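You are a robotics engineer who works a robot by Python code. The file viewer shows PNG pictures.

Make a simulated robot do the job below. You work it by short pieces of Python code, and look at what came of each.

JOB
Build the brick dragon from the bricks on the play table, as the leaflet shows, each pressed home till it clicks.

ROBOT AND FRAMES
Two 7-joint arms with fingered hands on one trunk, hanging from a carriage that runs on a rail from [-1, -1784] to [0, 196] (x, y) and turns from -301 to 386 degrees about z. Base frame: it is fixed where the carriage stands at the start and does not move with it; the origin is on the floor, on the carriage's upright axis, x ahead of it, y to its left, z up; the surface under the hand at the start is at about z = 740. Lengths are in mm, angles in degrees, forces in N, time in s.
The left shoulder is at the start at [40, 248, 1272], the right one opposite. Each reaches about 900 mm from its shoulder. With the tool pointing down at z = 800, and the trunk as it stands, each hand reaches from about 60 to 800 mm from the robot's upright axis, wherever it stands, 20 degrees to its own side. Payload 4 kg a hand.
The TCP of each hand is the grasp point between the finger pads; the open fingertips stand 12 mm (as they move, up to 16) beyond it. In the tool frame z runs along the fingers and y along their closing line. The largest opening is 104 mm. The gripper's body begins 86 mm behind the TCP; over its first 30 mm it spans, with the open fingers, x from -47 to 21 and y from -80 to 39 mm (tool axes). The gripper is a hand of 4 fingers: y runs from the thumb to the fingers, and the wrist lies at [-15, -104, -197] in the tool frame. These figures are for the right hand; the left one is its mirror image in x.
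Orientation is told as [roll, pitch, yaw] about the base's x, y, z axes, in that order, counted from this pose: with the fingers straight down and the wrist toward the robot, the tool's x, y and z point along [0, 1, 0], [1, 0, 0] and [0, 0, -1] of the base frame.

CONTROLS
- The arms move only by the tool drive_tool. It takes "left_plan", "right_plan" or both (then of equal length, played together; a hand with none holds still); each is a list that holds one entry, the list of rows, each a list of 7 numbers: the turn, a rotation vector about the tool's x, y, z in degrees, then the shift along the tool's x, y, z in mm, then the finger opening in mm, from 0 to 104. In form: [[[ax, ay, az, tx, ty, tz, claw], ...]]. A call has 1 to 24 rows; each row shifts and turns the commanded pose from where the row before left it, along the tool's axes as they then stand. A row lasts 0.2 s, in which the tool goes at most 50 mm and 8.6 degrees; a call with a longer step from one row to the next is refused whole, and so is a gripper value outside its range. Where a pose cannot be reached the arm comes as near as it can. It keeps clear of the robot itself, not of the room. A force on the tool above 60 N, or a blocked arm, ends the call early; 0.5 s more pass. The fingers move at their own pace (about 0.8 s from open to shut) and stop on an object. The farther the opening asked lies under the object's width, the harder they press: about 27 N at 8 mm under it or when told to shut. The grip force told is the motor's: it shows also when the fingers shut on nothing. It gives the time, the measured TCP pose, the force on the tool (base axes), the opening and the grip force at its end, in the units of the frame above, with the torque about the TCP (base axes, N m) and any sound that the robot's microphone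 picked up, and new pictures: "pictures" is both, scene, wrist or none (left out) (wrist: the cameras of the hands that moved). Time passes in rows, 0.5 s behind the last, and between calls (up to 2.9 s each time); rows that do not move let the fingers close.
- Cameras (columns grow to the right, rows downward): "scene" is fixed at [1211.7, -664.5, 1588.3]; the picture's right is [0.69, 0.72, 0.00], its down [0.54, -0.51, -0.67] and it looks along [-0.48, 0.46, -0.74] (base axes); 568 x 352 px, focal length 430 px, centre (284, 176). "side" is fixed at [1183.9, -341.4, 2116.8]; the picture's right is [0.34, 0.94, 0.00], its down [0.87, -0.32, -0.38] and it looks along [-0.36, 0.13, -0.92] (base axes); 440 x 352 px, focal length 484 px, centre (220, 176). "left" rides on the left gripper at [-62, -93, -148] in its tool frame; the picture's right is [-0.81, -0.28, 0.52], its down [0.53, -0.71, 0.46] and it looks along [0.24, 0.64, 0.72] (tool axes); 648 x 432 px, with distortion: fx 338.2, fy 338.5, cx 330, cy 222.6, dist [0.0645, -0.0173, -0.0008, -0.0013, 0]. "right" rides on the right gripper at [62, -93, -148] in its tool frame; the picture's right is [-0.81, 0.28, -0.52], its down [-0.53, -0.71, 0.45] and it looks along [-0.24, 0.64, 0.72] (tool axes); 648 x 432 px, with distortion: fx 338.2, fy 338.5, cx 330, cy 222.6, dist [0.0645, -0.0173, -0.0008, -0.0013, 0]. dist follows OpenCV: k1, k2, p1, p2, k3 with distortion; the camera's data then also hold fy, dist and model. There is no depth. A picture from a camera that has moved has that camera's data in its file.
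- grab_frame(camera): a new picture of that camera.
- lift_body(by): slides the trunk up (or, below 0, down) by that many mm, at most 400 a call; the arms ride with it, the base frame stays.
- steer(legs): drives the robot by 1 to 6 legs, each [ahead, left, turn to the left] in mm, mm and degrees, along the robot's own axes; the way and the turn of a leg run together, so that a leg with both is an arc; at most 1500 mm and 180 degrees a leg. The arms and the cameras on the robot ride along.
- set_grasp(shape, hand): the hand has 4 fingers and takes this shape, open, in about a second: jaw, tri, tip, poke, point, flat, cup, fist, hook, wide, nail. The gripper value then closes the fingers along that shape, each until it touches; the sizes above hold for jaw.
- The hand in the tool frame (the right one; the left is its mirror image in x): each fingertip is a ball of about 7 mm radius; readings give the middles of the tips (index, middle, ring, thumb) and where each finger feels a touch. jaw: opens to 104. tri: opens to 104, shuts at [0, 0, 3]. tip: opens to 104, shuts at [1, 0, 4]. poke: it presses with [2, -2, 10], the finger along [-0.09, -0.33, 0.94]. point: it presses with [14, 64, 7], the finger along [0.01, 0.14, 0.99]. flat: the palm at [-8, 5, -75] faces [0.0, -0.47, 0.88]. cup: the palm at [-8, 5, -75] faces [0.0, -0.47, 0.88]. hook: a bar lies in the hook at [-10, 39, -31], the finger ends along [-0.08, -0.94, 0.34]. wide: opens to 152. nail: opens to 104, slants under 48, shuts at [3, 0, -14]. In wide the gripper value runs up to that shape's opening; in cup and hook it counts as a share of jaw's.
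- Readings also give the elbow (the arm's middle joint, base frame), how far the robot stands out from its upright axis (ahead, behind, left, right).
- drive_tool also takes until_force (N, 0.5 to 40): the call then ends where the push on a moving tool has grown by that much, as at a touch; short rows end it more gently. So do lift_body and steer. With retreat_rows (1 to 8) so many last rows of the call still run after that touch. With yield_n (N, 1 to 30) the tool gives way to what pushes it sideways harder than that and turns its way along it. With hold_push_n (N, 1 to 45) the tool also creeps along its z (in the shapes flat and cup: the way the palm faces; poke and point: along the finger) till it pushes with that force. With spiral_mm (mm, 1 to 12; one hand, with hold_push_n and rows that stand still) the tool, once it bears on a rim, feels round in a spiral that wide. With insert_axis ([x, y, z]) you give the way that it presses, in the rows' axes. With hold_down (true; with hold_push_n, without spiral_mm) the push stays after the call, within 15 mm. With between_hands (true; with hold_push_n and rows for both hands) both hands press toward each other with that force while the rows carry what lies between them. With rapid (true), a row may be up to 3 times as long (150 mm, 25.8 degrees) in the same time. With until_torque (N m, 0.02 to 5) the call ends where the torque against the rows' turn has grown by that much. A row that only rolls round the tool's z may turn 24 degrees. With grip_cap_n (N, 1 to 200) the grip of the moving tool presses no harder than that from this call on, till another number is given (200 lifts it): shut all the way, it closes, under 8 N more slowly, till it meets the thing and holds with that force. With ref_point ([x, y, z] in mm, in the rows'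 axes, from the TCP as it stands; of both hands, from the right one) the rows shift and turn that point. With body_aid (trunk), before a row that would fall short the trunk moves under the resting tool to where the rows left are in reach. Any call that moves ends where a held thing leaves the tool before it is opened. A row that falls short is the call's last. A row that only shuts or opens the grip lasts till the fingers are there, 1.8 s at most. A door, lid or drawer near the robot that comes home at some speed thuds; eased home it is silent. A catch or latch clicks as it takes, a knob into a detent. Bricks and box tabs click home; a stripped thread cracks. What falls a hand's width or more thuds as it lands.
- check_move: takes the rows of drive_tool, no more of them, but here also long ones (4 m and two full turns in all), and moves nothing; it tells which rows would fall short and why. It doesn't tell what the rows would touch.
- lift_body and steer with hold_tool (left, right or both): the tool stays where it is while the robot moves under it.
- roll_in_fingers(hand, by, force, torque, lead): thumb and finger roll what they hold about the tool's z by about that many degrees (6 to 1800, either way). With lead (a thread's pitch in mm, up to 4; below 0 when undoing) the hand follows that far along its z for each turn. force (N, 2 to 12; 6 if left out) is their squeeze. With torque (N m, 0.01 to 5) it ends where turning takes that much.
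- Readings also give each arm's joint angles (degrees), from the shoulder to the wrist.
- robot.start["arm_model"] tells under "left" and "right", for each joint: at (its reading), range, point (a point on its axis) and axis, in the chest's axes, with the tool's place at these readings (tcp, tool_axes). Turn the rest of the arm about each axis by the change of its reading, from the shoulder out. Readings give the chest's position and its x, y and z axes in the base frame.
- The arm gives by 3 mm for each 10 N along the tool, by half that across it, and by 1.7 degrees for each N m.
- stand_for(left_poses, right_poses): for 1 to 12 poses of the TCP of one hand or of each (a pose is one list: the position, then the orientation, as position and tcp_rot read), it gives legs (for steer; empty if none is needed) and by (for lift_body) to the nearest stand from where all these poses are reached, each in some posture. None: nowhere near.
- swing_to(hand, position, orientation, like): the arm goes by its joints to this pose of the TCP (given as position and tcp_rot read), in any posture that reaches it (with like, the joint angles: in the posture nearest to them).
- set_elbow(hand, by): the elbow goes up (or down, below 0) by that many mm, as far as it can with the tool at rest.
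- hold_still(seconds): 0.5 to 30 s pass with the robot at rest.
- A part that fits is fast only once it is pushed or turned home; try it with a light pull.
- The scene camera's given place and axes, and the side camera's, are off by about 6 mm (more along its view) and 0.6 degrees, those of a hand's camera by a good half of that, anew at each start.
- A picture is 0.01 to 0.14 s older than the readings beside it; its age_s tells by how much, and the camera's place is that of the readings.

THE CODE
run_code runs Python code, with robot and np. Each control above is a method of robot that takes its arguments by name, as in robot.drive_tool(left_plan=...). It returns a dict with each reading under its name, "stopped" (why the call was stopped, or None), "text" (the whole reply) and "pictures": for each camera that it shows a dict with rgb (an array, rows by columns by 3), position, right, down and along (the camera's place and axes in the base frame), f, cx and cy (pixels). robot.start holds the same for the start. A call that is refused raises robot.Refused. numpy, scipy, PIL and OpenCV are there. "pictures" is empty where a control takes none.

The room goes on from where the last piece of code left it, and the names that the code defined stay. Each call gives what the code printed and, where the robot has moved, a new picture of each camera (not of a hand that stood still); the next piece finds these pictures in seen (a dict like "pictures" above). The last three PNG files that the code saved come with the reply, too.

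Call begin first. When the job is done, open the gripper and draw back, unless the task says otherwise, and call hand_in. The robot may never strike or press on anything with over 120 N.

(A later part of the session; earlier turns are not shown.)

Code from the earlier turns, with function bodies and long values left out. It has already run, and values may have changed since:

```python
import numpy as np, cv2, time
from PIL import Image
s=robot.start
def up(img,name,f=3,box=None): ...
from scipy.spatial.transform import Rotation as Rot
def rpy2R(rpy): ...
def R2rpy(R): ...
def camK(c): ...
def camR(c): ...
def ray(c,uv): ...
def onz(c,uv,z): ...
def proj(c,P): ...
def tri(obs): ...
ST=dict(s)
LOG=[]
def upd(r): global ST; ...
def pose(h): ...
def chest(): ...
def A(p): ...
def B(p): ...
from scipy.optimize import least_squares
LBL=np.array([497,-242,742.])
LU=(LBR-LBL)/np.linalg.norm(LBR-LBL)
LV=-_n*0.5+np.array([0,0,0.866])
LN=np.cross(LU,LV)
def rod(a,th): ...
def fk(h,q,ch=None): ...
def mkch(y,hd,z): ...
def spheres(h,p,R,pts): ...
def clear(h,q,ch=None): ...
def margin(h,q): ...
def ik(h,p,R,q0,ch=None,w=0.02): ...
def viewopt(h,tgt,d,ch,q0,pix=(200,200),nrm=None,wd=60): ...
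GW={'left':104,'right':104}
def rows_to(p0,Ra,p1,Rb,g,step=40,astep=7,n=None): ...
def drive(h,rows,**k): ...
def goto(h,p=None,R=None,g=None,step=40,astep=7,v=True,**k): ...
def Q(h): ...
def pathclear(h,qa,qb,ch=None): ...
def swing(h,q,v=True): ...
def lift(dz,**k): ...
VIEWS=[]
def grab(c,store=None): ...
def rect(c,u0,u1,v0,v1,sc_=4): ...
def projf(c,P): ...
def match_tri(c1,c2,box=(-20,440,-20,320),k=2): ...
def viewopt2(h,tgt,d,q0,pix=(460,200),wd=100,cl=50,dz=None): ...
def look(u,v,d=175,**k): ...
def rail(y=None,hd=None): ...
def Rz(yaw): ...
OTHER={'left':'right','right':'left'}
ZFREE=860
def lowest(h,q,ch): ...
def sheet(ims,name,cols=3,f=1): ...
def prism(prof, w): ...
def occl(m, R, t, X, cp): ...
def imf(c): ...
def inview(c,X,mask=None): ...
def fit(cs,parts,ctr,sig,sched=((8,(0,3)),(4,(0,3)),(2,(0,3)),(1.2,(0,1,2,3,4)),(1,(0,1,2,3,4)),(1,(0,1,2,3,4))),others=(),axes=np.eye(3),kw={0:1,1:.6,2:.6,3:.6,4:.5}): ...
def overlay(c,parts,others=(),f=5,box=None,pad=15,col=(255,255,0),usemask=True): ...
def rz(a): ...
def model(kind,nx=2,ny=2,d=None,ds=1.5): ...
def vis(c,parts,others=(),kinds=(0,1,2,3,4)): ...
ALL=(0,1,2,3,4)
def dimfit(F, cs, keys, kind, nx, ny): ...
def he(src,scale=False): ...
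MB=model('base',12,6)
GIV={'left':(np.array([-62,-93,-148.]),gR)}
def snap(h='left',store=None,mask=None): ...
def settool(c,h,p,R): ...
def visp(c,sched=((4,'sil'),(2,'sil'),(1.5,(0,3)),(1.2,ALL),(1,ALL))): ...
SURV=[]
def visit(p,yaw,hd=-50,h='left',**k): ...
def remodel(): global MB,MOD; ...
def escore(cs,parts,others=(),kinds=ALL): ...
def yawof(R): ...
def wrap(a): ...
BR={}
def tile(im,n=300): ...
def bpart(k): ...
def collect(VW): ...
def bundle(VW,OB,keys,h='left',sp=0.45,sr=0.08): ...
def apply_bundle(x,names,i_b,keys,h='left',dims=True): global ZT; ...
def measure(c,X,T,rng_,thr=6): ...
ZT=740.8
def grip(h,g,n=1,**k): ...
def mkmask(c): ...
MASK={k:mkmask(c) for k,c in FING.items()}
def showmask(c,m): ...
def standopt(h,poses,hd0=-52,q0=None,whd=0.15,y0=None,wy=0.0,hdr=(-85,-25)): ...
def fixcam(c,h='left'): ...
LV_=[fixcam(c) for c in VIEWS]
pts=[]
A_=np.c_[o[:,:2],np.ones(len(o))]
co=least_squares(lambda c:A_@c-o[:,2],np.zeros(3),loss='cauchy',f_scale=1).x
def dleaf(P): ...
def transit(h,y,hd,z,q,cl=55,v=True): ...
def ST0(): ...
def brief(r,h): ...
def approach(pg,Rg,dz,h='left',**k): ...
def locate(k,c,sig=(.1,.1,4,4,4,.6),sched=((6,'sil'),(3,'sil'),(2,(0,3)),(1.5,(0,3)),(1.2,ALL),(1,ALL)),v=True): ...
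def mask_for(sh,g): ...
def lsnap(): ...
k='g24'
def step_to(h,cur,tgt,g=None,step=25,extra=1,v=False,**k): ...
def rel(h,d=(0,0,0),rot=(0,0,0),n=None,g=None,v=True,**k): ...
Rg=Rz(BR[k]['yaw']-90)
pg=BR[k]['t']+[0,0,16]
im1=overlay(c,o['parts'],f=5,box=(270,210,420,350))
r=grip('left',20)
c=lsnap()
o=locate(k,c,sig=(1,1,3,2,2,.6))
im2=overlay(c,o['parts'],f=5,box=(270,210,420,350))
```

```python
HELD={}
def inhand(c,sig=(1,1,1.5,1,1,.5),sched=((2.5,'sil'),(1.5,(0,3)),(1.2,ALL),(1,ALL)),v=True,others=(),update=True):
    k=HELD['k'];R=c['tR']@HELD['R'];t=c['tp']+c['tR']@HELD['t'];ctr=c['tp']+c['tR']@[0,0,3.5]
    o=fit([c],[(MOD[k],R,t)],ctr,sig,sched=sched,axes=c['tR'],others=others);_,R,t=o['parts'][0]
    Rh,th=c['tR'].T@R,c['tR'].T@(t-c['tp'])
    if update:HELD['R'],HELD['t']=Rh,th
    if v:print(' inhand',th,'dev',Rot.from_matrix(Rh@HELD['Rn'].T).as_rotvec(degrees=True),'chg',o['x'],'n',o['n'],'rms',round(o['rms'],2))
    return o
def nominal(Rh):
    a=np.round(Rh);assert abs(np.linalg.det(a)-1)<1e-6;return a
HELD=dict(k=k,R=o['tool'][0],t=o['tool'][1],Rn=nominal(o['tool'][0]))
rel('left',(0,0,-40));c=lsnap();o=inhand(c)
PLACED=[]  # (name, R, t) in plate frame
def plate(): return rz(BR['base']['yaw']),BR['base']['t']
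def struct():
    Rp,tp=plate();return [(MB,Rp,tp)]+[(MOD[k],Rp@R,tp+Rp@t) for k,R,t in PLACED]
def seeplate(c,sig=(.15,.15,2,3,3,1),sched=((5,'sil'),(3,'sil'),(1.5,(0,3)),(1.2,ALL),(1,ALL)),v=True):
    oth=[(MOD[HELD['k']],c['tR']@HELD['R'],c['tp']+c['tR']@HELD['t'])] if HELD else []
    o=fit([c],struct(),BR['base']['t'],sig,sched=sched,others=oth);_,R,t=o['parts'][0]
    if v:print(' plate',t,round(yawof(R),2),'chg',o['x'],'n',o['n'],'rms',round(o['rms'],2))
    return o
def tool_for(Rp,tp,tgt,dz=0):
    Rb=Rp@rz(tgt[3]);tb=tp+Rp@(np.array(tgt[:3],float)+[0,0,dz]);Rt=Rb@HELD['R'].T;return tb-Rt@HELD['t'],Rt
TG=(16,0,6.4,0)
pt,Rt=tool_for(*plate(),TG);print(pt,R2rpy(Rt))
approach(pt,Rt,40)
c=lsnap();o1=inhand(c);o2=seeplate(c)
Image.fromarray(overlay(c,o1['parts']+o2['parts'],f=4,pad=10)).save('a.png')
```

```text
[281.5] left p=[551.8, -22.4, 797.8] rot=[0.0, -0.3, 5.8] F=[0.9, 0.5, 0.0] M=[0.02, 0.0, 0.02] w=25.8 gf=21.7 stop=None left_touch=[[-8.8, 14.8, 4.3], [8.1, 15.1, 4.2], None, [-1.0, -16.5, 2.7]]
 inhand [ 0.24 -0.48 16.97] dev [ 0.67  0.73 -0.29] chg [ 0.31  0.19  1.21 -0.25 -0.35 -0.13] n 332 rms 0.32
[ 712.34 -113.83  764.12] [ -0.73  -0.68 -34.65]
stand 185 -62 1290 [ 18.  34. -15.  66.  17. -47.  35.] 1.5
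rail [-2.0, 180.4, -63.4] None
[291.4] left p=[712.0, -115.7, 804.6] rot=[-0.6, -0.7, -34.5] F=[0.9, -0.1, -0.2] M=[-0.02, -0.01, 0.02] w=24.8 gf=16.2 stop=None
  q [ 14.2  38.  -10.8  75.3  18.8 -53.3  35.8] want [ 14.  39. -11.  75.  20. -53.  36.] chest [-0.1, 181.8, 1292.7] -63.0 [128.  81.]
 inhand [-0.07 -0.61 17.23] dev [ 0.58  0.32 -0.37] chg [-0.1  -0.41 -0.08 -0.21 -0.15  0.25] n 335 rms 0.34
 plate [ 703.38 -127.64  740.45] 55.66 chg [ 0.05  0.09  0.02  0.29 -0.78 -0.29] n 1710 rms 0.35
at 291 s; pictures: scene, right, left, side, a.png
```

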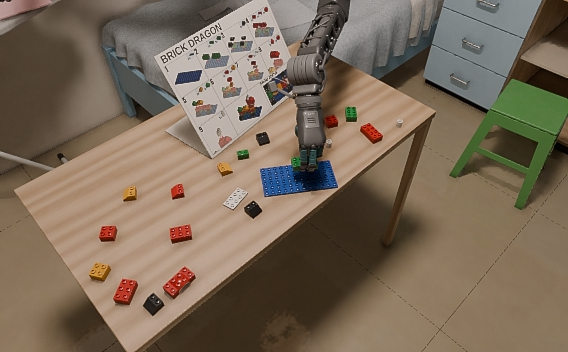

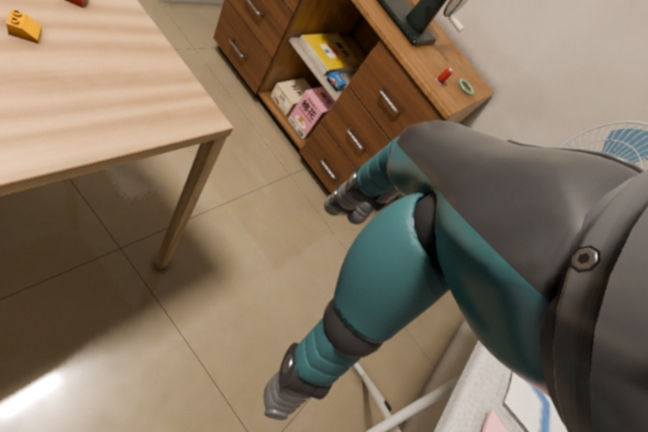

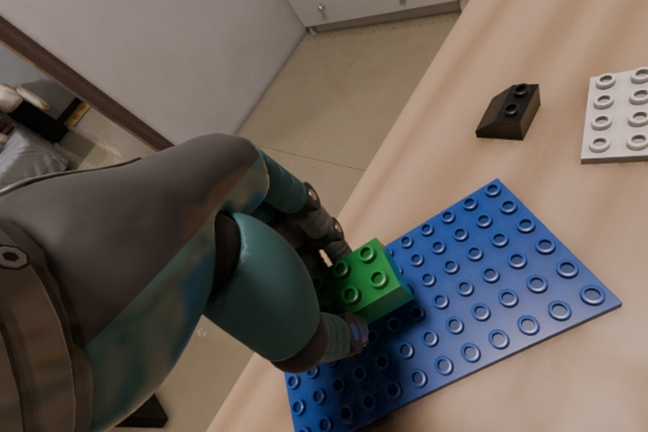

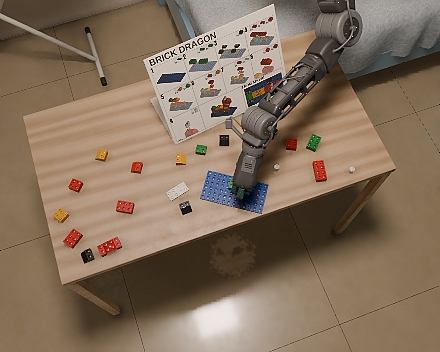

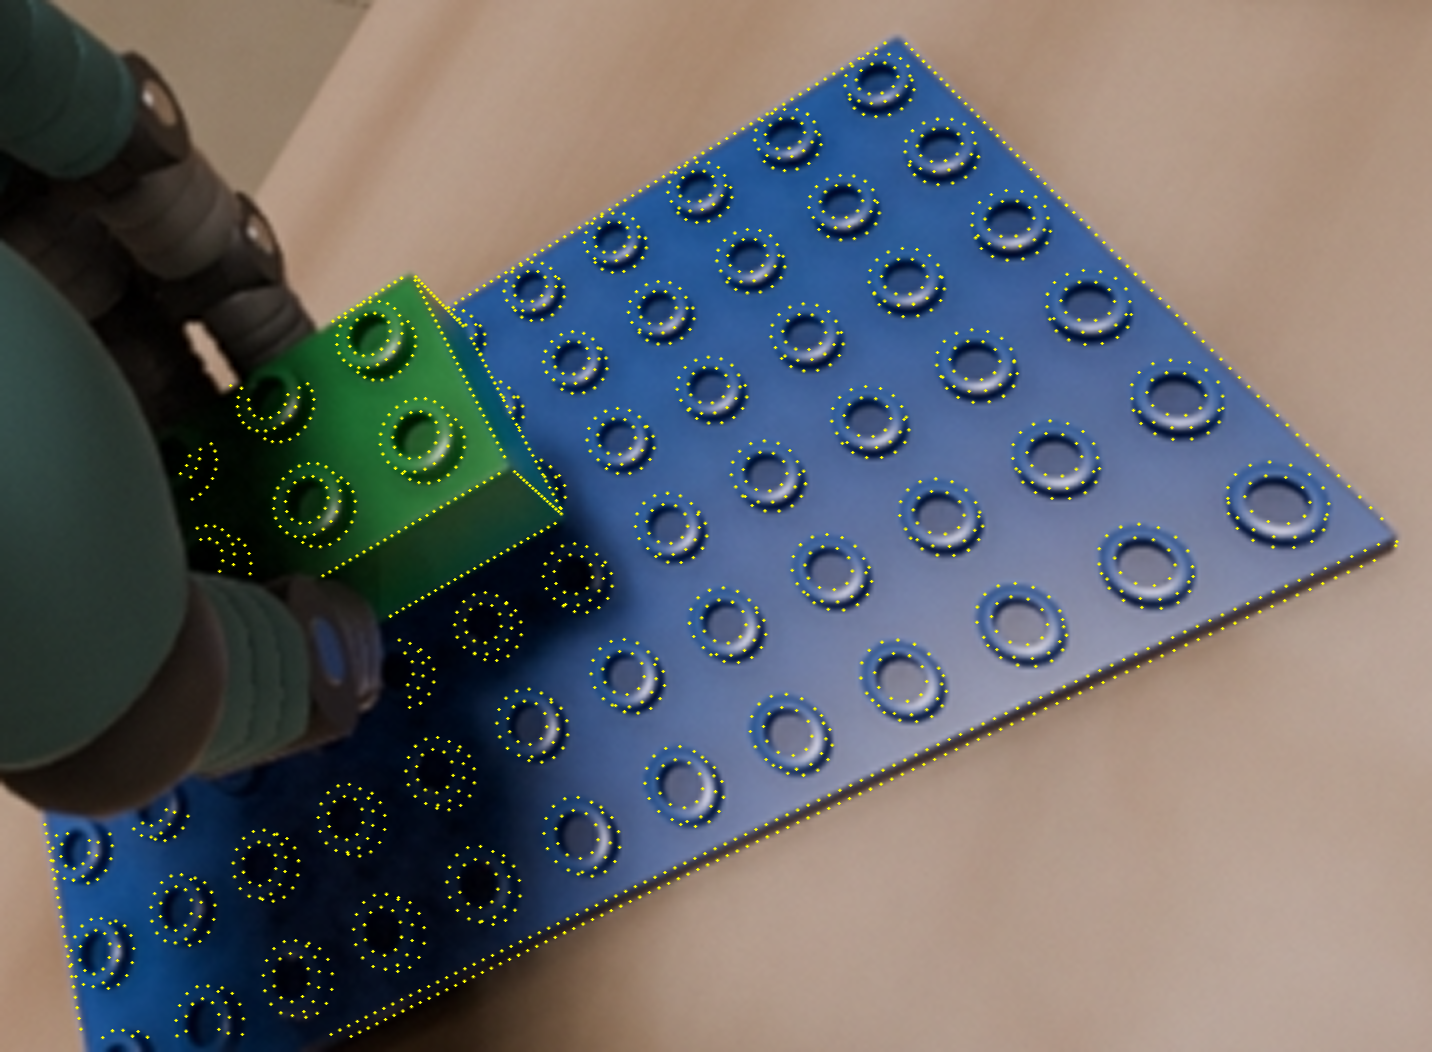

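```python
def relerr(c,TG,v=True,hsig=(.5,.5,1,.7,.7,.25)):
    o1=inhand(c,sig=hsig,v=v);o2=seeplate(c,v=v);_,Rp,tp=o2['parts'][0]
    Rb=c['tR']@HELD['R'];tb=c['tp']+c['tR']@HELD['t']
    e=Rp.T@(tb-tp)-np.array(TG[:3]);a=Rot.from_matrix(Rp.T@Rb@rz(TG[3]).T).as_rotvec(degrees=True)
    return e,a,Rp,tp,o1,o2
def align(TG,dz,tol=0.35,n=5,tilt=0.5,off=(0,0),v=False):
    for i in range(n+1):
        c=lsnap();e,a,Rp,tp,o1,o2=relerr(c,TG,v=v);print('  err',e,'ang',a,'rms',round(o1['rms'],2),round(o2['rms'],2))
        if i==n or (np.abs(e[:2]-off).max()<tol and abs(e[2]-dz)<1.0 and abs(a[2])<0.35 and np.abs(a[:2]).max()<0.9):break
        aa=a*[tilt,tilt,1];dR=Rp@Rot.from_rotvec(-aa,degrees=True).as_matrix()@Rp.T;tb=c['tp']+c['tR']@HELD['t']
        Rt=dR@c['tR'];pt=tb+Rp@(np.array([off[0],off[1],dz])-e)-Rt@HELD['t']
        r=step_to('left',(c['tp'],c['tR']),(pt,Rt),until_force=4,step=10)
        if r['stopped']:break
    return c,e,a,o1,o2
c,e,a,o1,o2=align(TG,12,tol=1,n=2)
c,e,a,o1,o2=align(TG,6.5,v=True)
Image.fromarray(overlay(c,o1['parts']+o2['parts'],f=6,box=(290,200,480,380))).save('a.png')
```

```text
err [-0.69  0.2  39.78] ang [-0.24  0.31  0.18] rms 0.33 0.35
  err [ 1.55  0.85 12.24] ang [-0.15  0.25 -0.19] rms 0.32 0.36
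  err [ 0.25  0.02 11.92] ang [-0.45 -0.05  0.42] rms 0.32 0.37
 inhand [ 0.54 -0.63 17.49] dev [ 0.22  0.65 -0.62] chg [-0.13  0.08 -0.03  0.03  0.05  0.06] n 334 rms 0.33
 plate [ 702.88 -127.09  740.92] 55.65 chg [ 0.08  0.04  0.01 -0.22 -0.23  0.18] n 1640 rms 0.36
  err [ 0.31 -0.06 11.85] ang [-0.57 -0.12  0.45] rms 0.33 0.36
 inhand [ 0.67 -0.43 17.53] dev [ 0.24  0.5  -0.13] chg [ 0.02 -0.15  0.48  0.17  0.2   0.04] n 320 rms 0.34
 plate [ 702.66 -126.23  740.82] 55.58 chg [ 0.07  0.01 -0.05 -0.44  0.63  0.08] n 1639 rms 0.37
  err [ 0.45 -0.66  4.76] ang [-0.03 -0.08 -0.53] rms 0.34 0.37
 inhand [ 0.46 -0.34 17.52] dev [0.09 0.03 0.53] chg [-0.15 -0.47  0.67 -0.1   0.05 -0.01] n 322 rms 0.31
 plate [ 702.31 -126.98  739.98] 55.6 chg [ 0.03  0.03 -0.03 -0.79 -0.12 -0.75] n 1622 rms 0.36
  err [0.25 0.16 7.07] ang [-0.26  0.44 -0.7 ] rms 0.31 0.36
 inhand [ 0.17 -0.3  17.51] dev [-0.07 -0.25 -0.01] chg [-0.15 -0.28 -0.54 -0.22  0.01 -0.02] n 327 rms 0.31
 plate [ 702.79 -126.81  740.62] 55.61 chg [ 0.04  0.09 -0.03 -0.31  0.05 -0.12] n 1641 rms 0.37
  err [-0.86 -0.69  6.68] ang [-0.36  0.74  0.35] rms 0.31 0.37
 inhand [ 0.41 -0.21 17.51] dev [-0.05 -0.3  -0.48] chg [ 0.02 -0.05 -0.47  0.26  0.09  0.  ] n 309 rms 0.32
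 plate [ 702.87 -126.75  740.89] 55.64 chg [ 0.05  0.07  0.01 -0.23  0.11  0.15] n 1626 rms 0.37
  err [0.15 0.41 5.65] ang [0.06 0.19 0.82] rms 0.32 0.37
 inhand [ 0.4  -0.2  17.51] dev [-0.08 -0.34 -0.49] chg [-0.03 -0.05 -0.01 -0.    0.    0.  ] n 308 rms 0.31
 plate [ 702.45 -127.28  740.37] 55.62 chg [ 0.01  0.02 -0.02 -0.65 -0.42 -0.36] n 1611 rms 0.37
  err [0.59 0.07 6.36] ang [ 0.    0.21 -0.16] rms 0.31 0.37
at 298 s; pictures: scene, left, side, a.png
```

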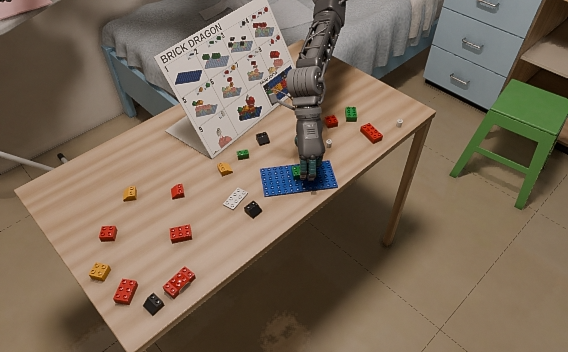

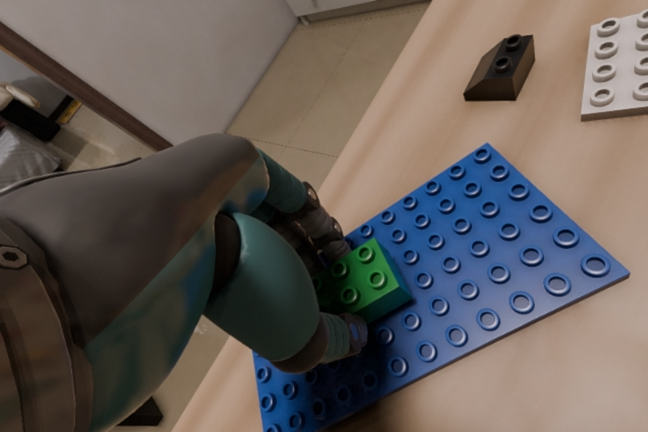

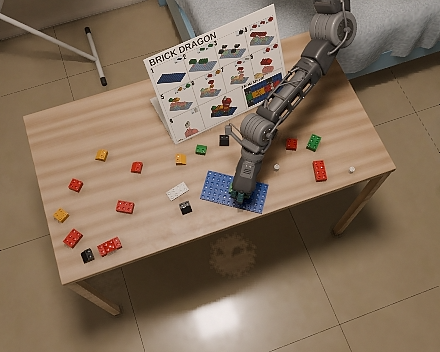

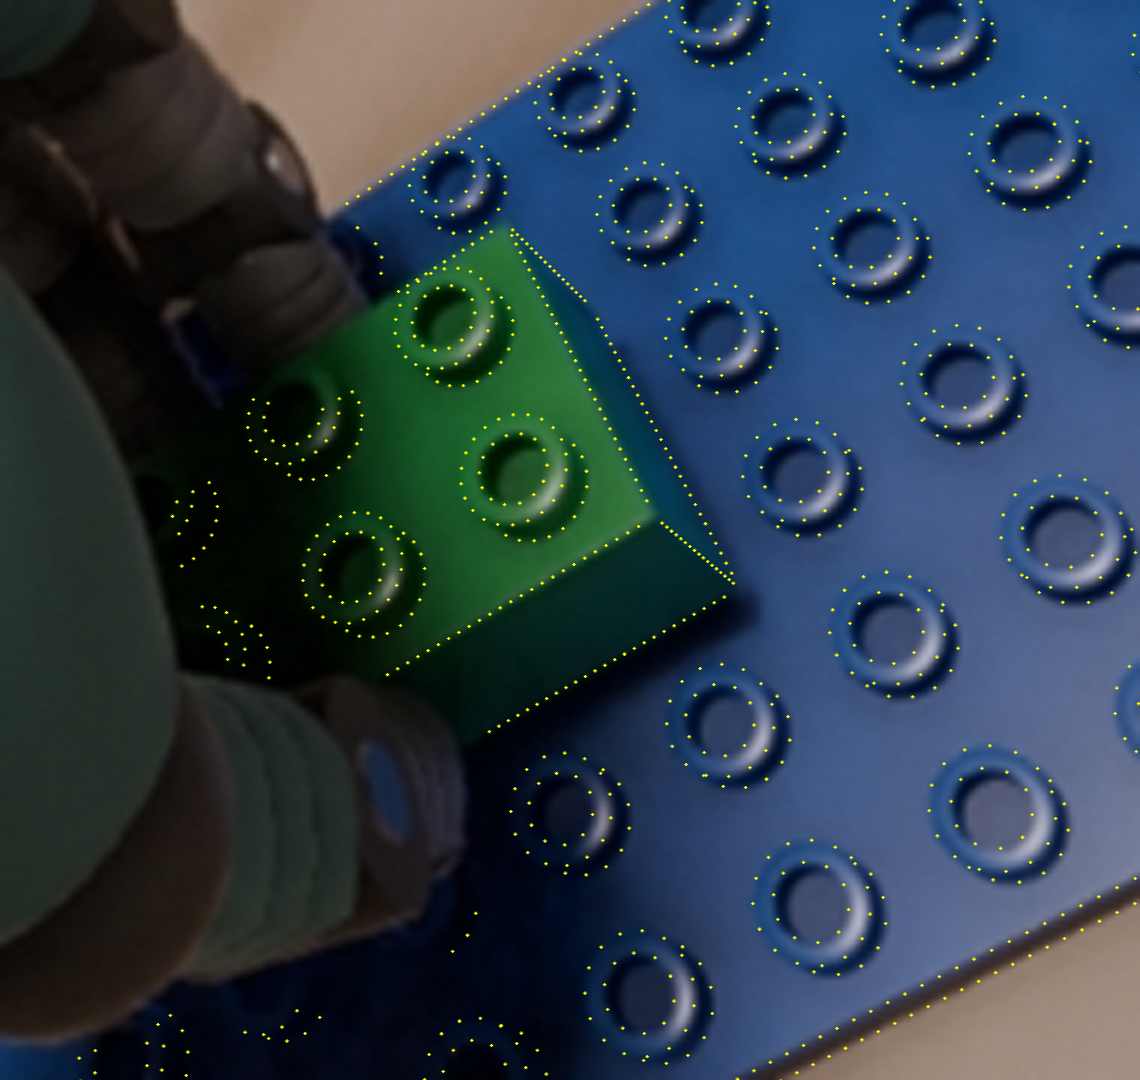

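```python
r=rel('left',(-0.3,0,7),n=10,until_force=3);print(r['text'])
c=lsnap();e,a,Rp,tp,o1,o2=relerr(c,TG);print(e,a)
```

```text
[300.1] left p=[711.5, -115.9, 767.7] rot=[0.1, 0.1, -35.0] F=[-0.5, 0.4, 1.2] M=[0.0, -0.05, 0.0] w=25.9 gf=18.9 stop=stopped in row 10 (left hand): the force on the tool changed by as much as was asked; the commanded pose now lies on the row's line, as far along as the tool got left_touch=[[-9.0, 14.7, 3.2], [9.2, 14.6, 3.9], None, [0.1, -17.3, 3.1]] stopped in row 10 (left hand)=the force on the tool changed by as much as was asked; the commanded pose now lies on the row's line, as far along as the tool got
clock: 300.1
left_position: [711.5, -115.9, 767.7]
left_tcp_rot: [0.1, 0.1, -35.0]
left_wrist_force: [-0.5, 0.4, 1.2]
left_moment: [0.0, -0.05, 0.0]
left_gripper_width: 25.9
left_gripper_force: 18.9
left_shape: tri
left_fingertips: [[-9.6, 19.4, 3.2], [9.6, 18.5, 4.6], [25.0, -4.2, -65.0], [0.1, -22.2, 2.8]]
left_touch: [[-9.0, 14.7, 3.2], [9.2, 14.6, 3.9], -, [0.1, -17.3, 3.1]]
left_joint angles: [16.2, 35.4, -12.6, 68.1, 17.6, -49.1, 34.3]
left_elbow: [447.3, 248.3, 1042.5]
right_position: [-87.0, -393.4, 1071.0]
right_tcp_rot: [0.0, 0.1, -63.5]
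right_wrist_force: [0.8, 0.4, 0.1]
right_moment: [0.01, 0.04, -0.01]
right_gripper_width: 102.8
right_gripper_force: 0.0
right_shape: tri
right_fingertips: [[9.5, 53.9, 3.8], [-9.7, 59.7, 4.5], [-25.2, -6.8, -55.3], [-0.7, -58.6, 1.9]]
right_joint angles: [15.2, 74.4, -13.9, 129.0, 54.5, -73.1, 43.3]
right_elbow: [-459.0, -151.9, 1211.1]
left joints allow a turn about the tool's z of: [70.0, -80.0]
trunk travel left (down, up): [-414.0, 349.0]
robot x, y, heading: [1.8, 182.5, -63.0]
stands out: [635.0, 94.0, 559.0, 638.0]
chest position: [-0.1, 181.8, 1292.6]
chest axes: [[0.4475, -0.8943, 0.0001], [0.8943, 0.4475, 0.0], [0.0, 0.0001, 1.0]]
stopped in row 10 (left hand): the force on the tool changed by as much as was asked; the commanded pose now lies on the row's line, as far along as the tool got
 inhand [ 0.37 -0.21 17.51] dev [-0.13 -0.34 -0.52] chg [-0.05  0.   -0.03 -0.02 -0.01  0.  ] n 318 rms 0.33
 plate [ 703.44 -126.93  741.13] 55.59 chg [ 0.04  0.04 -0.05  0.34 -0.07  0.39] n 1625 rms 0.37
[-1.69 -0.23  2.98] [-0.05  0.25 -0.11]
at 300 s; pictures: scene, left, side
```

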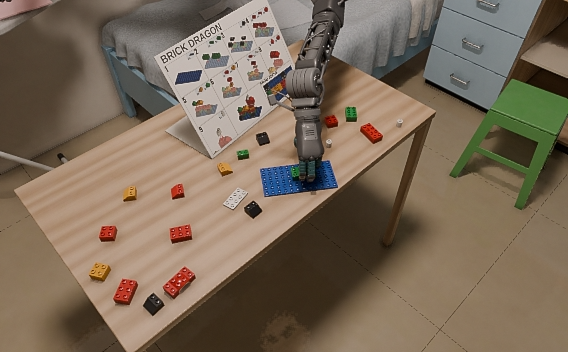

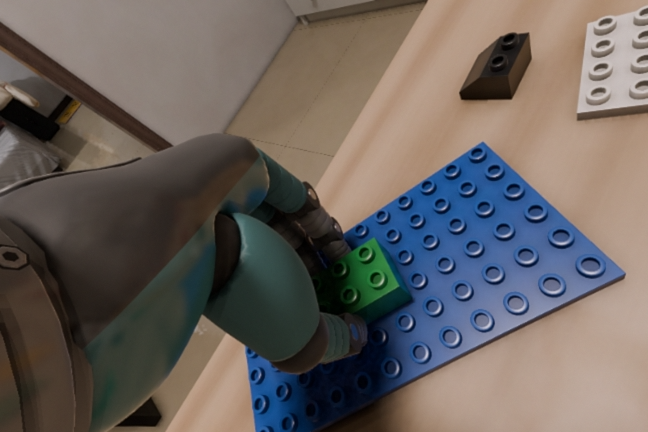

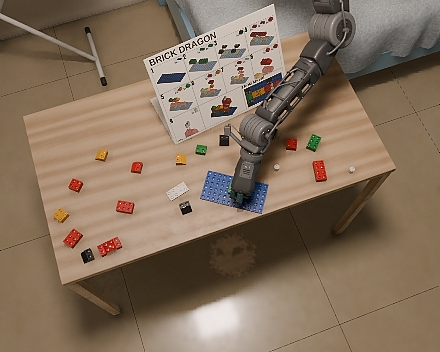

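```python
def align(TG,dz,tol=0.35,n=6,tilt=0.4,off=(0,0),v=False,gain=0.8,atol=0.6,ztol=1.5):
    for i in range(n+1):
        c=lsnap();e,a,Rp,tp,o1,o2=relerr(c,TG,v=v);print('  err',e,'ang',a,'rms',round(o1['rms'],2),round(o2['rms'],2))
        if i==n or (np.abs(e[:2]-off).max()<tol and abs(e[2]-dz)<ztol and abs(a[2])<atol and np.abs(a[:2]).max()<1.0):break
        aa=a*[tilt,tilt,0.7]*(np.abs(a)>[.6,.6,.35]);dR=Rp@Rot.from_rotvec(-aa,degrees=True).as_matrix()@Rp.T;tb=c['tp']+c['tR']@HELD['t']
        d=np.array([off[0],off[1],dz])-e;d[:2]*=gain if np.abs(d[:2]).max()<2 else 1
        if abs(d[2])<ztol*0.7:d[2]=0
        Rt=dR@c['tR'];pt=tb+Rp@d-Rt@HELD['t']
        r=step_to('left',(c['tp'],c['tR']),(pt,Rt),until_force=4,step=10)
        if r['stopped']:break
    return c,e,a,o1,o2
def chk(TG,v=False):
    c=lsnap();e,a,Rp,tp,o1,o2=relerr(c,TG,v=v);print('  now',e,'ang',a,'inhand',HELD['t'],'plate',tp,round(yawof(Rp),2),'F',ST['left_wrist_force'],'rms',round(o1['rms'],2),round(o2['rms'],2));return c,e,a,o1,o2
lift(4.5);chk(TG)
align(TG,7.5)
r=lift(-9,until_force=3);brief(r,'left');chk(TG);
```

```text
now [-1.77 -0.27  7.05] ang [0.03 0.15 0.01] inhand [ 0.46 -0.25 17.49] plate [ 702.38 -126.91  740.74] 55.53 F [0.8, 0.5, -0.6] rms 0.32 0.38
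  err [-1.76 -0.25  7.08] ang [0.04 0.08 0.06] rms 0.33 0.38
  err [1.2  1.07 9.22] ang [-0.4   0.33  0.17] rms 0.32 0.63
  err [-0.56 -1.61  6.41] ang [0.07 0.03 0.06] rms 0.33 0.37
  err [-0.15  0.2   7.01] ang [ 0.21  0.36 -1.27] rms 0.3 0.36
  err [-0.16  0.39  6.75] ang [ 0.51  0.38 -2.26] rms 0.31 0.37
  err [-0.36  0.72  6.49] ang [0.43 0.51 0.13] rms 0.3 0.38
  err [-0.61 -0.85  5.99] ang [0.17 0.5  0.55] rms 0.32 0.38
LIFT STOP the force on the tool changed by as much as was asked; the commanded pose is now the measured one
[306.4] left p=[713.1, -114.5, 767.2] rot=[0.1, 0.2, -32.7] F=[-0.3, 0.1, 0.2] M=[-0.02, 0.0, -0.03] w=25.5 gf=15.9 stop=the force on the tool changed by as much as was asked; the commanded pose is now the measured one left_touch=[[-9.8, 14.0, 3.6], [9.4, 14.1, 4.0], None, [-0.1, -16.7, 2.6]]
  now [ 0.15 -0.49  2.34] ang [ 0.2   0.43 -0.01] inhand [-0.03 -0.88 17.62] plate [ 702.12 -127.7   740.72] 56.33 F [-0.3, 0.1, 0.2] rms 0.32 0.38
at 306 s; pictures: scene, side
```

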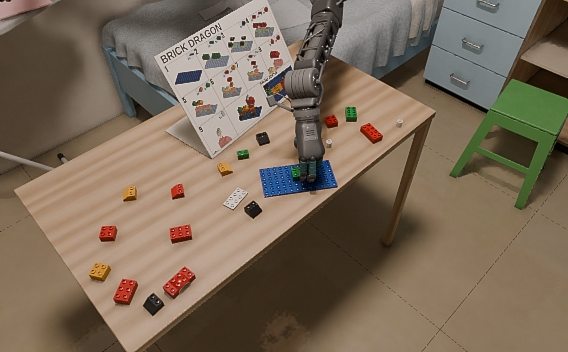

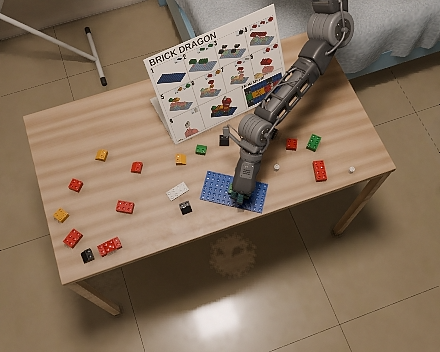

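```python
def setplate(o2):
    _,R,t=o2['parts'][0];BR['base']['t']=np.array([t[0],t[1],ZT]);BR['base']['yaw']=yawof(R)
def say(r):
    ex=[l for l in r['text'].split('\n') if not any(l.startswith(p) for p in('clock','left_','right_','left joints','right joints','trunk travel','robot x','stands out','chest'))]
    print(f"  [{r['clock']}] z={r['left_position'][2]} F={r['left_wrist_force']} M={r['left_moment']} w={r['left_gripper_width']} gf={r['left_gripper_force']} touch={r.get('left_touch')}",ex)
c,e,a,o1,o2=chk(TG);setplate(o2)
r=drive('left',[[0,0,0,0,0,0,20.]]*10,hold_push_n=15);say(r);c,e,a,o1,o2=chk(TG)
```

```text
now [ 0.17 -0.63  2.25] ang [ 0.16  0.38 -0.13] inhand [-0.22 -0.72 17.62] plate [ 702.14 -127.37  740.49] 57.4 F [-0.3, 0.1, 0.2] rms 0.32 0.37
  [308.7] z=765.6 F=[-3.7, 1.9, 14.3] M=[0.11, 0.07, -0.03] w=25.4 gf=18.9 touch=[[-9.0, 13.5, 3.0], [9.0, 12.8, 4.0], None, [0.5, -18.8, 2.7]] []
  now [ 0.41 -1.66  0.43] ang [-0.31  0.68 -0.15] inhand [ 0.24 -0.96 17.5 ] plate [ 702.02 -128.52  741.31] 57.51 F [-3.7, 1.9, 14.3] rms 0.36 0.38
at 309 s; pictures: scene, side
```

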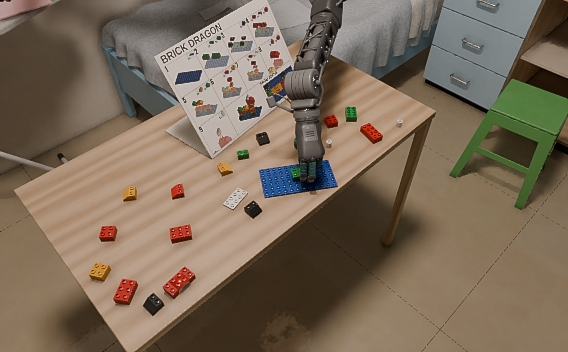

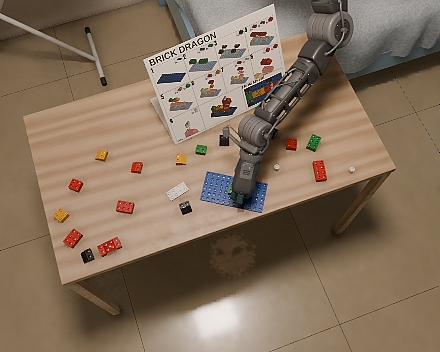

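```python
setplate(o2)
r=drive('left',[[0,0,0,0,0,0,20.]]*10,hold_push_n=25);say(r)
c=lsnap();o1=inhand(c,sig=(2,2,2,2,2,3));c,e,a,o1,o2=chk(TG)
Image.fromarray(overlay(c,o1['parts']+o2['parts'],f=6,box=(290,200,480,380))).save('a.png')
```

```text
[310.9] z=762.3 F=[-6.8, 4.7, 26.0] M=[0.19, 0.27, 0.04] w=26.2 gf=21.4 touch=[[-6.7, 12.3, 4.5], [9.1, 10.6, 1.9], None, [1.2, -21.1, 3.8]] []
 inhand [ 0.71 -3.4  14.11] dev [ 0.74 -0.99  0.1 ] chg [ 1.04 -0.36  0.14  0.55 -2.18 -3.38] n 296 rms 0.31
  now [ 0.31 -1.15  0.25] ang [ 0.92  1.17 -0.15] inhand [ 0.7  -3.47 14.07] plate [ 702.44 -128.73  741.23] 57.52 F [-6.8, 4.7, 26.0] rms 0.31 0.39
at 311 s; pictures: scene, left, side, a.png
```

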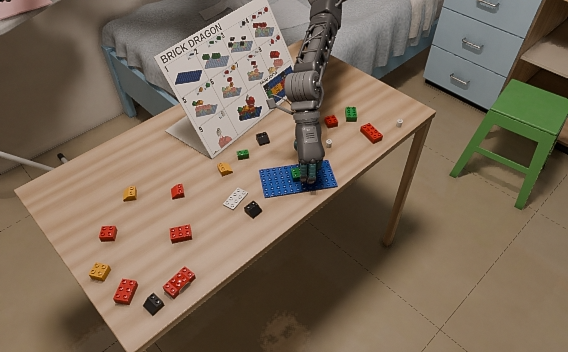

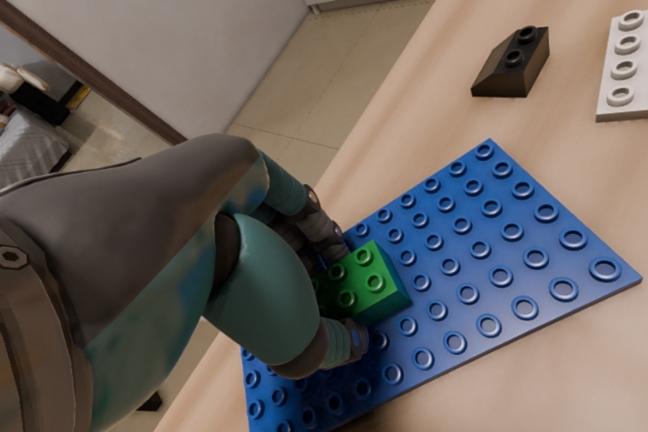

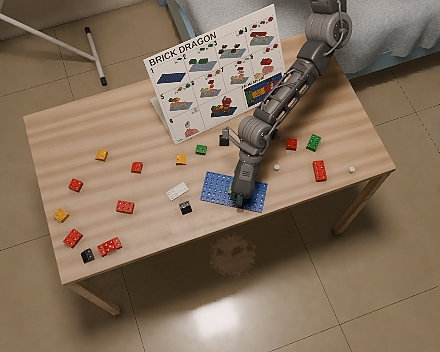

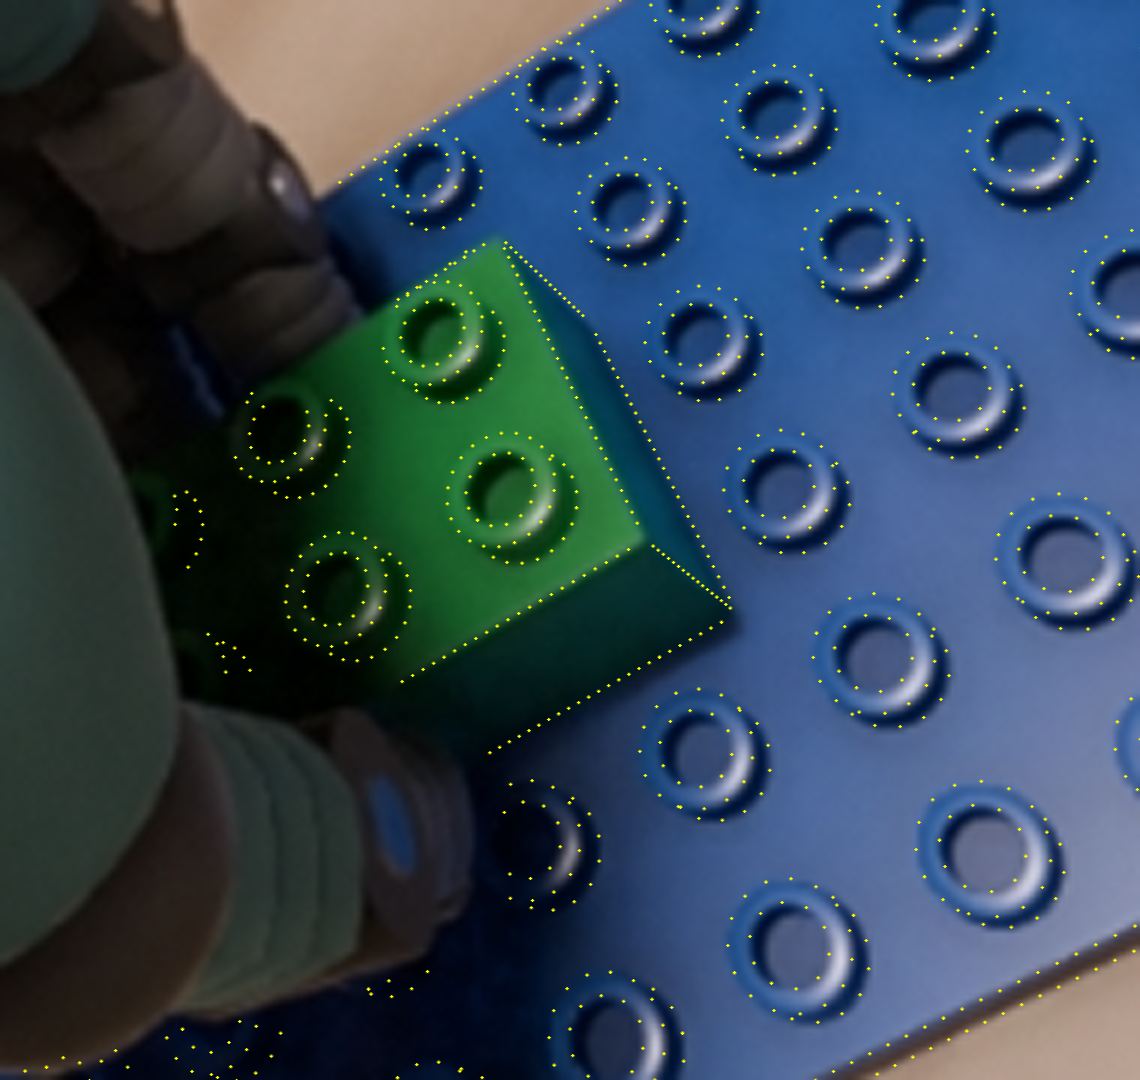

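```python
setplate(o2)
r=rel('left',(0,0,-7),n=3,v=False);say(r)
r=grip('left',50);say(r)
r=rel('left',(0,0,-30),v=False);say(r)
kk=HELD['k'];HELD={}
def seated(k,TG,c=None,v=True,z0=1.5):
    """height and lean of a part that sits over its place (x,y held at the grid)"""
    c=c or lsnap();Rp,tp=plate();oth=[(MOD[k],Rp@rz(TG[3]),tp+Rp@(np.array(TG[:3])+[0,0,z0]))]
    st=[p for p in struct() if p[0] is not MOD[k]]
    o2=fit([c],st,tp,(.15,.15,2,3,3,1),sched=((5,'sil'),(3,'sil'),(1.5,(0,3)),(1.2,ALL),(1,ALL)),others=oth);_,Rp,tp=o2['parts'][0]
    best=None
    for zz in(0,2,4):
        t=tp+Rp@(np.array(TG[:3])+[0,0,zz]);o=fit([c],[(MOD[k],Rp@rz(TG[3]),t)],t,(1,1,.3,.05,.05,4),sched=((2,(0,3)),(1.2,ALL),(1,ALL)),axes=Rp,others=o2['parts'])
        e=escore([c],o['parts'],o2['parts'])
        if best is None or e>best[0]:best=(e,o)
    o=best[1];_,R,t=o['parts'][0];e=Rp.T@(t-tp)-TG[:3];a=Rot.from_matrix(Rp.T@R@rz(TG[3]).T).as_rotvec(degrees=True)
    if v:print('  seated',k,e,'ang',a,'n',o['n'],'rms',round(o['rms'],2),round(o2['rms'],2),'plate',tp,round(yawof(Rp),2))
    if o2['rms']<0.45:setplate(o2)
    return c,e,a,o,o2
c,e,a,o1,o2=seated('g24',TG)
Image.fromarray(overlay(c,o1['parts']+o2['parts'],f=6,box=(290,200,480,380))).save('a.png')
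```

```text
[312.0] z=762.1 F=[-1.4, 0.4, 11.2] M=[-0.01, 0.03, 0.02] w=25.2 gf=18.8 touch=[[-9.2, 13.4, 3.2], [9.4, 12.9, 3.6], None, [0.0, -17.9, 3.4]] []
  [313.6] z=762.5 F=[0.3, 0.8, -0.3] M=[0.03, 0.0, -0.01] w=50.8 gf=0.1 touch=None []
  [314.5] z=785.7 F=[0.3, -0.5, -0.7] M=[0.01, 0.0, -0.02] w=50.8 gf=0.1 touch=None []
  seated g24 [ 0.01 -0.    1.73] ang [ 1.61  0.98 -0.03] n 426 rms 0.31 0.36 plate [ 703.66 -128.56  740.4 ] 58.07
at 314 s; pictures: scene, left, side, a.png
```

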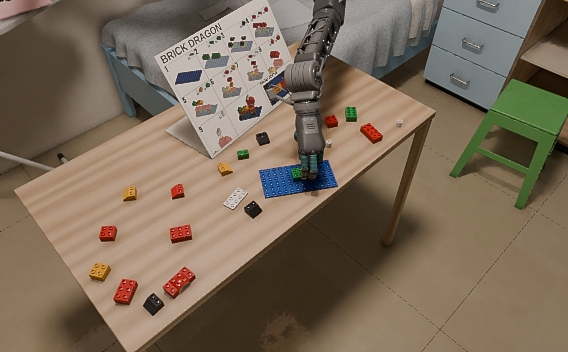

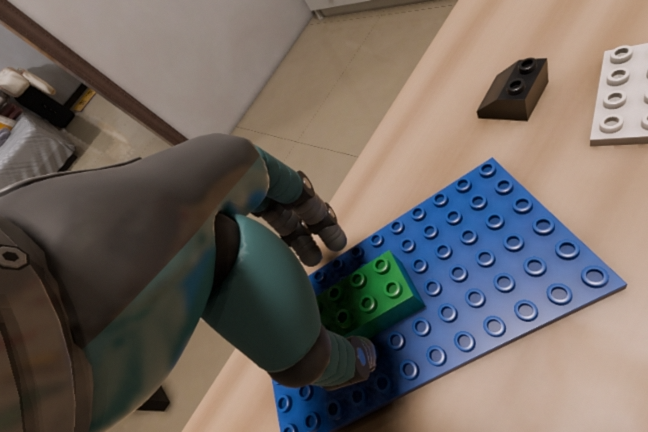

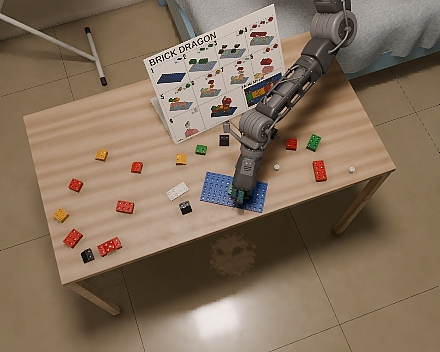

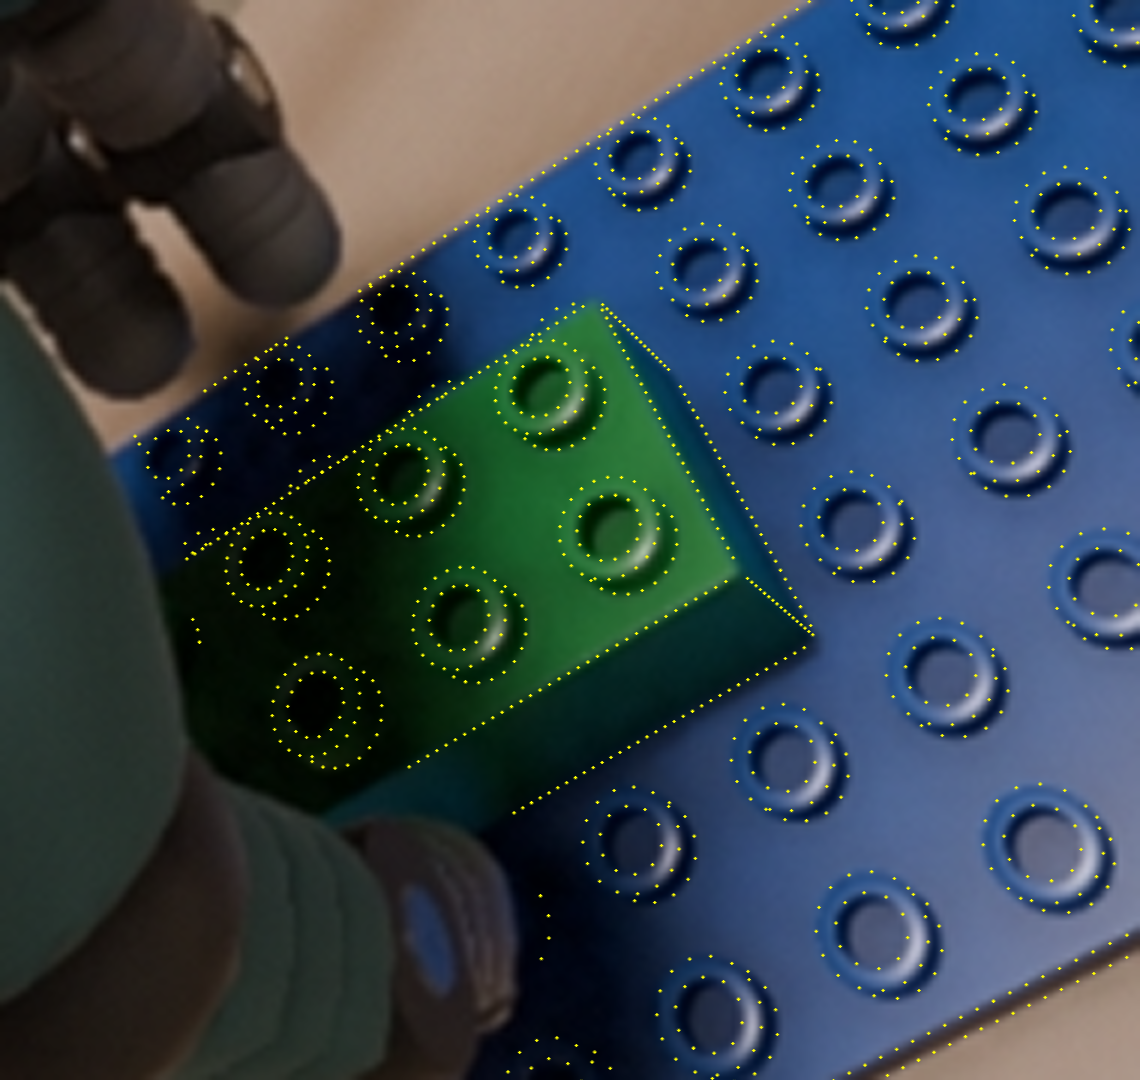

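```python
rel('left',(0,0,-8),v=False)
r=grip('left',2);print(r['left_fingertips'])
c=lsnap();Rp,tp=plate()
top=tp+Rp@(np.array(TG[:3])+[0,0,19.2+4.1+1.7])
step_to('left',(c['tp'],c['tR']),(top+[0,0,10.5+5],Rz(BR['base']['yaw']-90)),v=True)
r=lift(-12,until_force=4);say(r)
for F in(20,30,40):
    r=drive('left',[[0,0,0,0,0,0,2.]]*8,hold_push_n=F);say(r);print(r['left_fingertips'],r['left_position'])
    if 'click' in r['text']:break
```

```text
[[-8.4, 2.2, 4.4], [7.4, 3.9, 4.6], [25.6, -7.3, -56.0], [0.0, -5.2, 3.0]]
[318.7] left p=[714.0, -115.3, 788.5] rot=[0.1, 0.4, -32.0] F=[-0.5, -0.4, -0.3] M=[0.0, -0.03, 0.01] w=0.3 gf=27.1 stop=None
LIFT STOP the force on the tool changed by as much as was asked; the commanded pose is now the measured one
  [320.0] z=783.1 F=[-0.3, 0.5, 0.2] M=[0.01, 0.02, -0.02] w=0.3 gf=27.3 touch=None ['stopped: the force on the tool changed by as much as was asked; the commanded pose is now the measured one']
  [321.9] z=777.4 F=[-7.7, 2.0, 21.0] M=[0.06, -0.03, -0.02] w=0.3 gf=4.7 touch=None []
[[-9.5, -1.8, 3.0], [9.3, -0.8, 1.4], [25.2, -7.2, -59.4], [-0.8, 1.9, 1.2]] [713.9, -121.2, 777.4]
  [323.7] z=777.4 F=[-10.2, 3.5, 29.0] M=[0.06, 0.0, -0.01] w=0.3 gf=5.4 touch=[None, [7.7, 0.2, 4.3], None, None] []
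[[-9.5, -1.8, 3.0], [9.3, -2.2, 1.3], [25.2, -5.5, -58.6], [-0.8, 1.9, 1.2]] [715.8, -122.5, 777.4]
  [325.5] z=777.8 F=[-14.0, 6.0, 39.5] M=[0.07, 0.02, 0.02] w=0.3 gf=4.9 touch=[None, [8.7, -0.3, 5.3], None, None] []
[[-9.3, -1.8, 2.4], [9.3, -2.2, 1.3], [25.2, -5.5, -58.6], [-0.8, 1.9, 1.2]] [716.1, -123.2, 777.8]
at 326 s; pictures: scene, right, left, side
```

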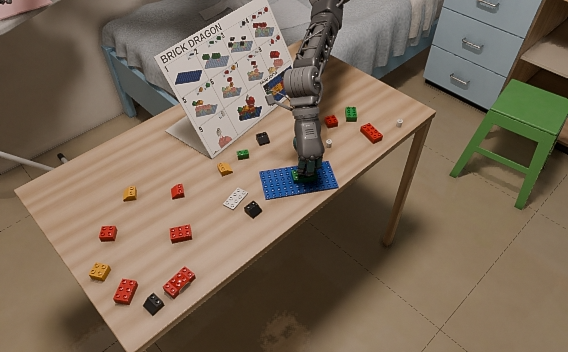

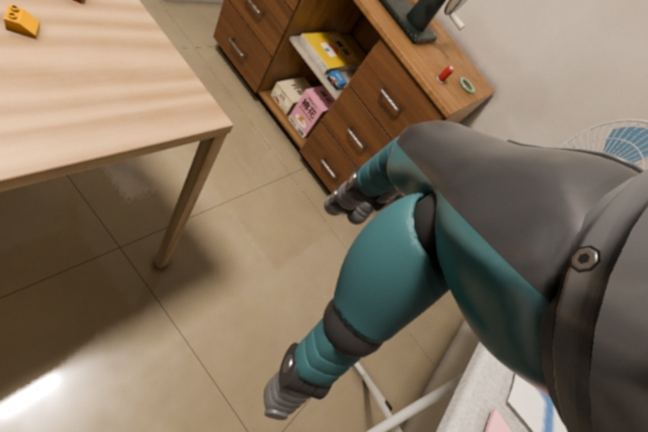

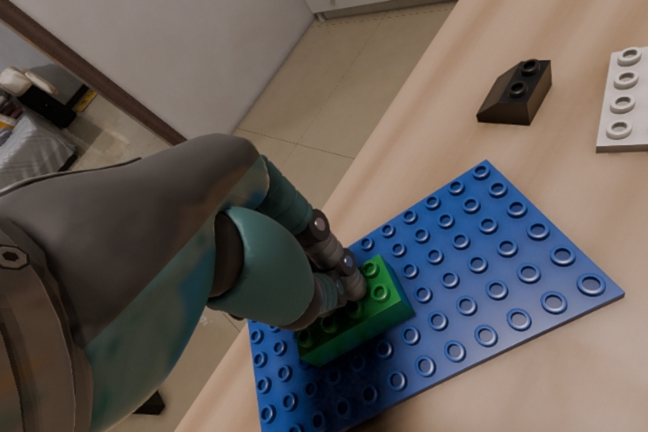

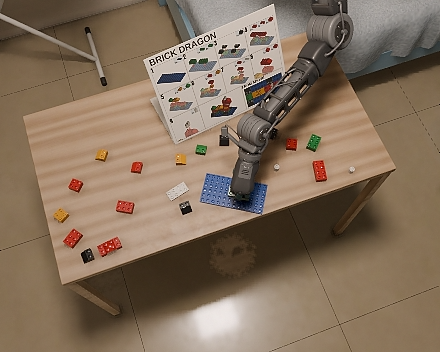

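```python
print(LOG[-1]);print([i for i,t in enumerate(LOG) if 'click' in t or 'sound' in t or 'heard' in t])
r=rel('left',(0,0,-15),n=5,v=False);say(r)
r=rel('left',(0,0,-20),v=False);say(r)
grip('left',70)
c,e,a,o1,o2=seated('g24',TG)
Image.fromarray(overlay(c,o1['parts']+o2['parts'],f=6,box=(290,200,480,380))).save('a.png')
```

```text
clock: 325.5
left_position: [716.1, -123.2, 777.8]
left_tcp_rot: [-0.5, -0.6, -32.3]
left_wrist_force: [-14.0, 6.0, 39.5]
left_mean force: [-13.6, 5.88, 39.16]
left_moment: [0.07, 0.02, 0.02]
left_gripper_width: 0.3
left_gripper_force: 4.9
left_shape: tri
left_fingertips: [[-9.3, -1.8, 2.4], [9.3, -2.2, 1.3], [25.2, -5.5, -58.6], [-0.8, 1.9, 1.2]]
left_touch: [-, [8.7, -0.3, 5.3], -, -]
left_joint angles: [16.9, 34.6, -11.4, 69.1, 15.2, -51.1, 37.0]
left_elbow: [449.3, 240.9, 1036.1]
right_position: [-88.7, -394.4, 1066.3]
right_tcp_rot: [0.0, 0.1, -63.5]
right_wrist_force: [-0.6, -1.5, 0.6]
right_mean force: [0.04, 0.17, -0.27]
right_moment: [0.0, -0.03, 0.06]
right_gripper_width: 102.8
right_gripper_force: 0.1
right_shape: tri
right_fingertips: [[9.5, 53.9, 3.8], [-9.7, 59.7, 4.5], [-25.2, -6.8, -55.3], [-0.7, -58.6, 1.9]]
right_joint angles: [14.0, 75.5, -13.3, 129.0, 54.9, -72.0, 43.4]
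right_elbow: [-462.2, -149.2, 1208.0]
left joints allow a turn about the tool's z of: [70.0, -80.0]
trunk travel left (down, up): [-410.0, 353.0]
robot x, y, heading: [1.8, 182.5, -63.0]
stands out: [635.0, 94.0, 561.0, 639.0]
chest position: [-0.7, 181.6, 1287.7]
chest axes: [[0.4474, -0.8943, 0.0008], [0.8943, 0.4474, 0.0007], [-0.001, 0.0004, 1.0]]
[]
  [326.8] z=778.4 F=[-0.9, -2.2, 8.6] M=[-0.01, -0.04, 0.03] w=0.3 gf=5.3 touch=None []
  [327.5] z=790.1 F=[0.0, 0.6, 0.7] M=[0.01, -0.03, 0.01] w=0.3 gf=8.3 touch=None []
  seated g24 [ 0.01 -0.01  1.52] ang [ 4.39  0.11 -0.02] n 452 rms 0.33 0.36 plate [ 705.45 -127.34  740.26] 58.33
at 329 s; pictures: scene, left, side, a.png
```

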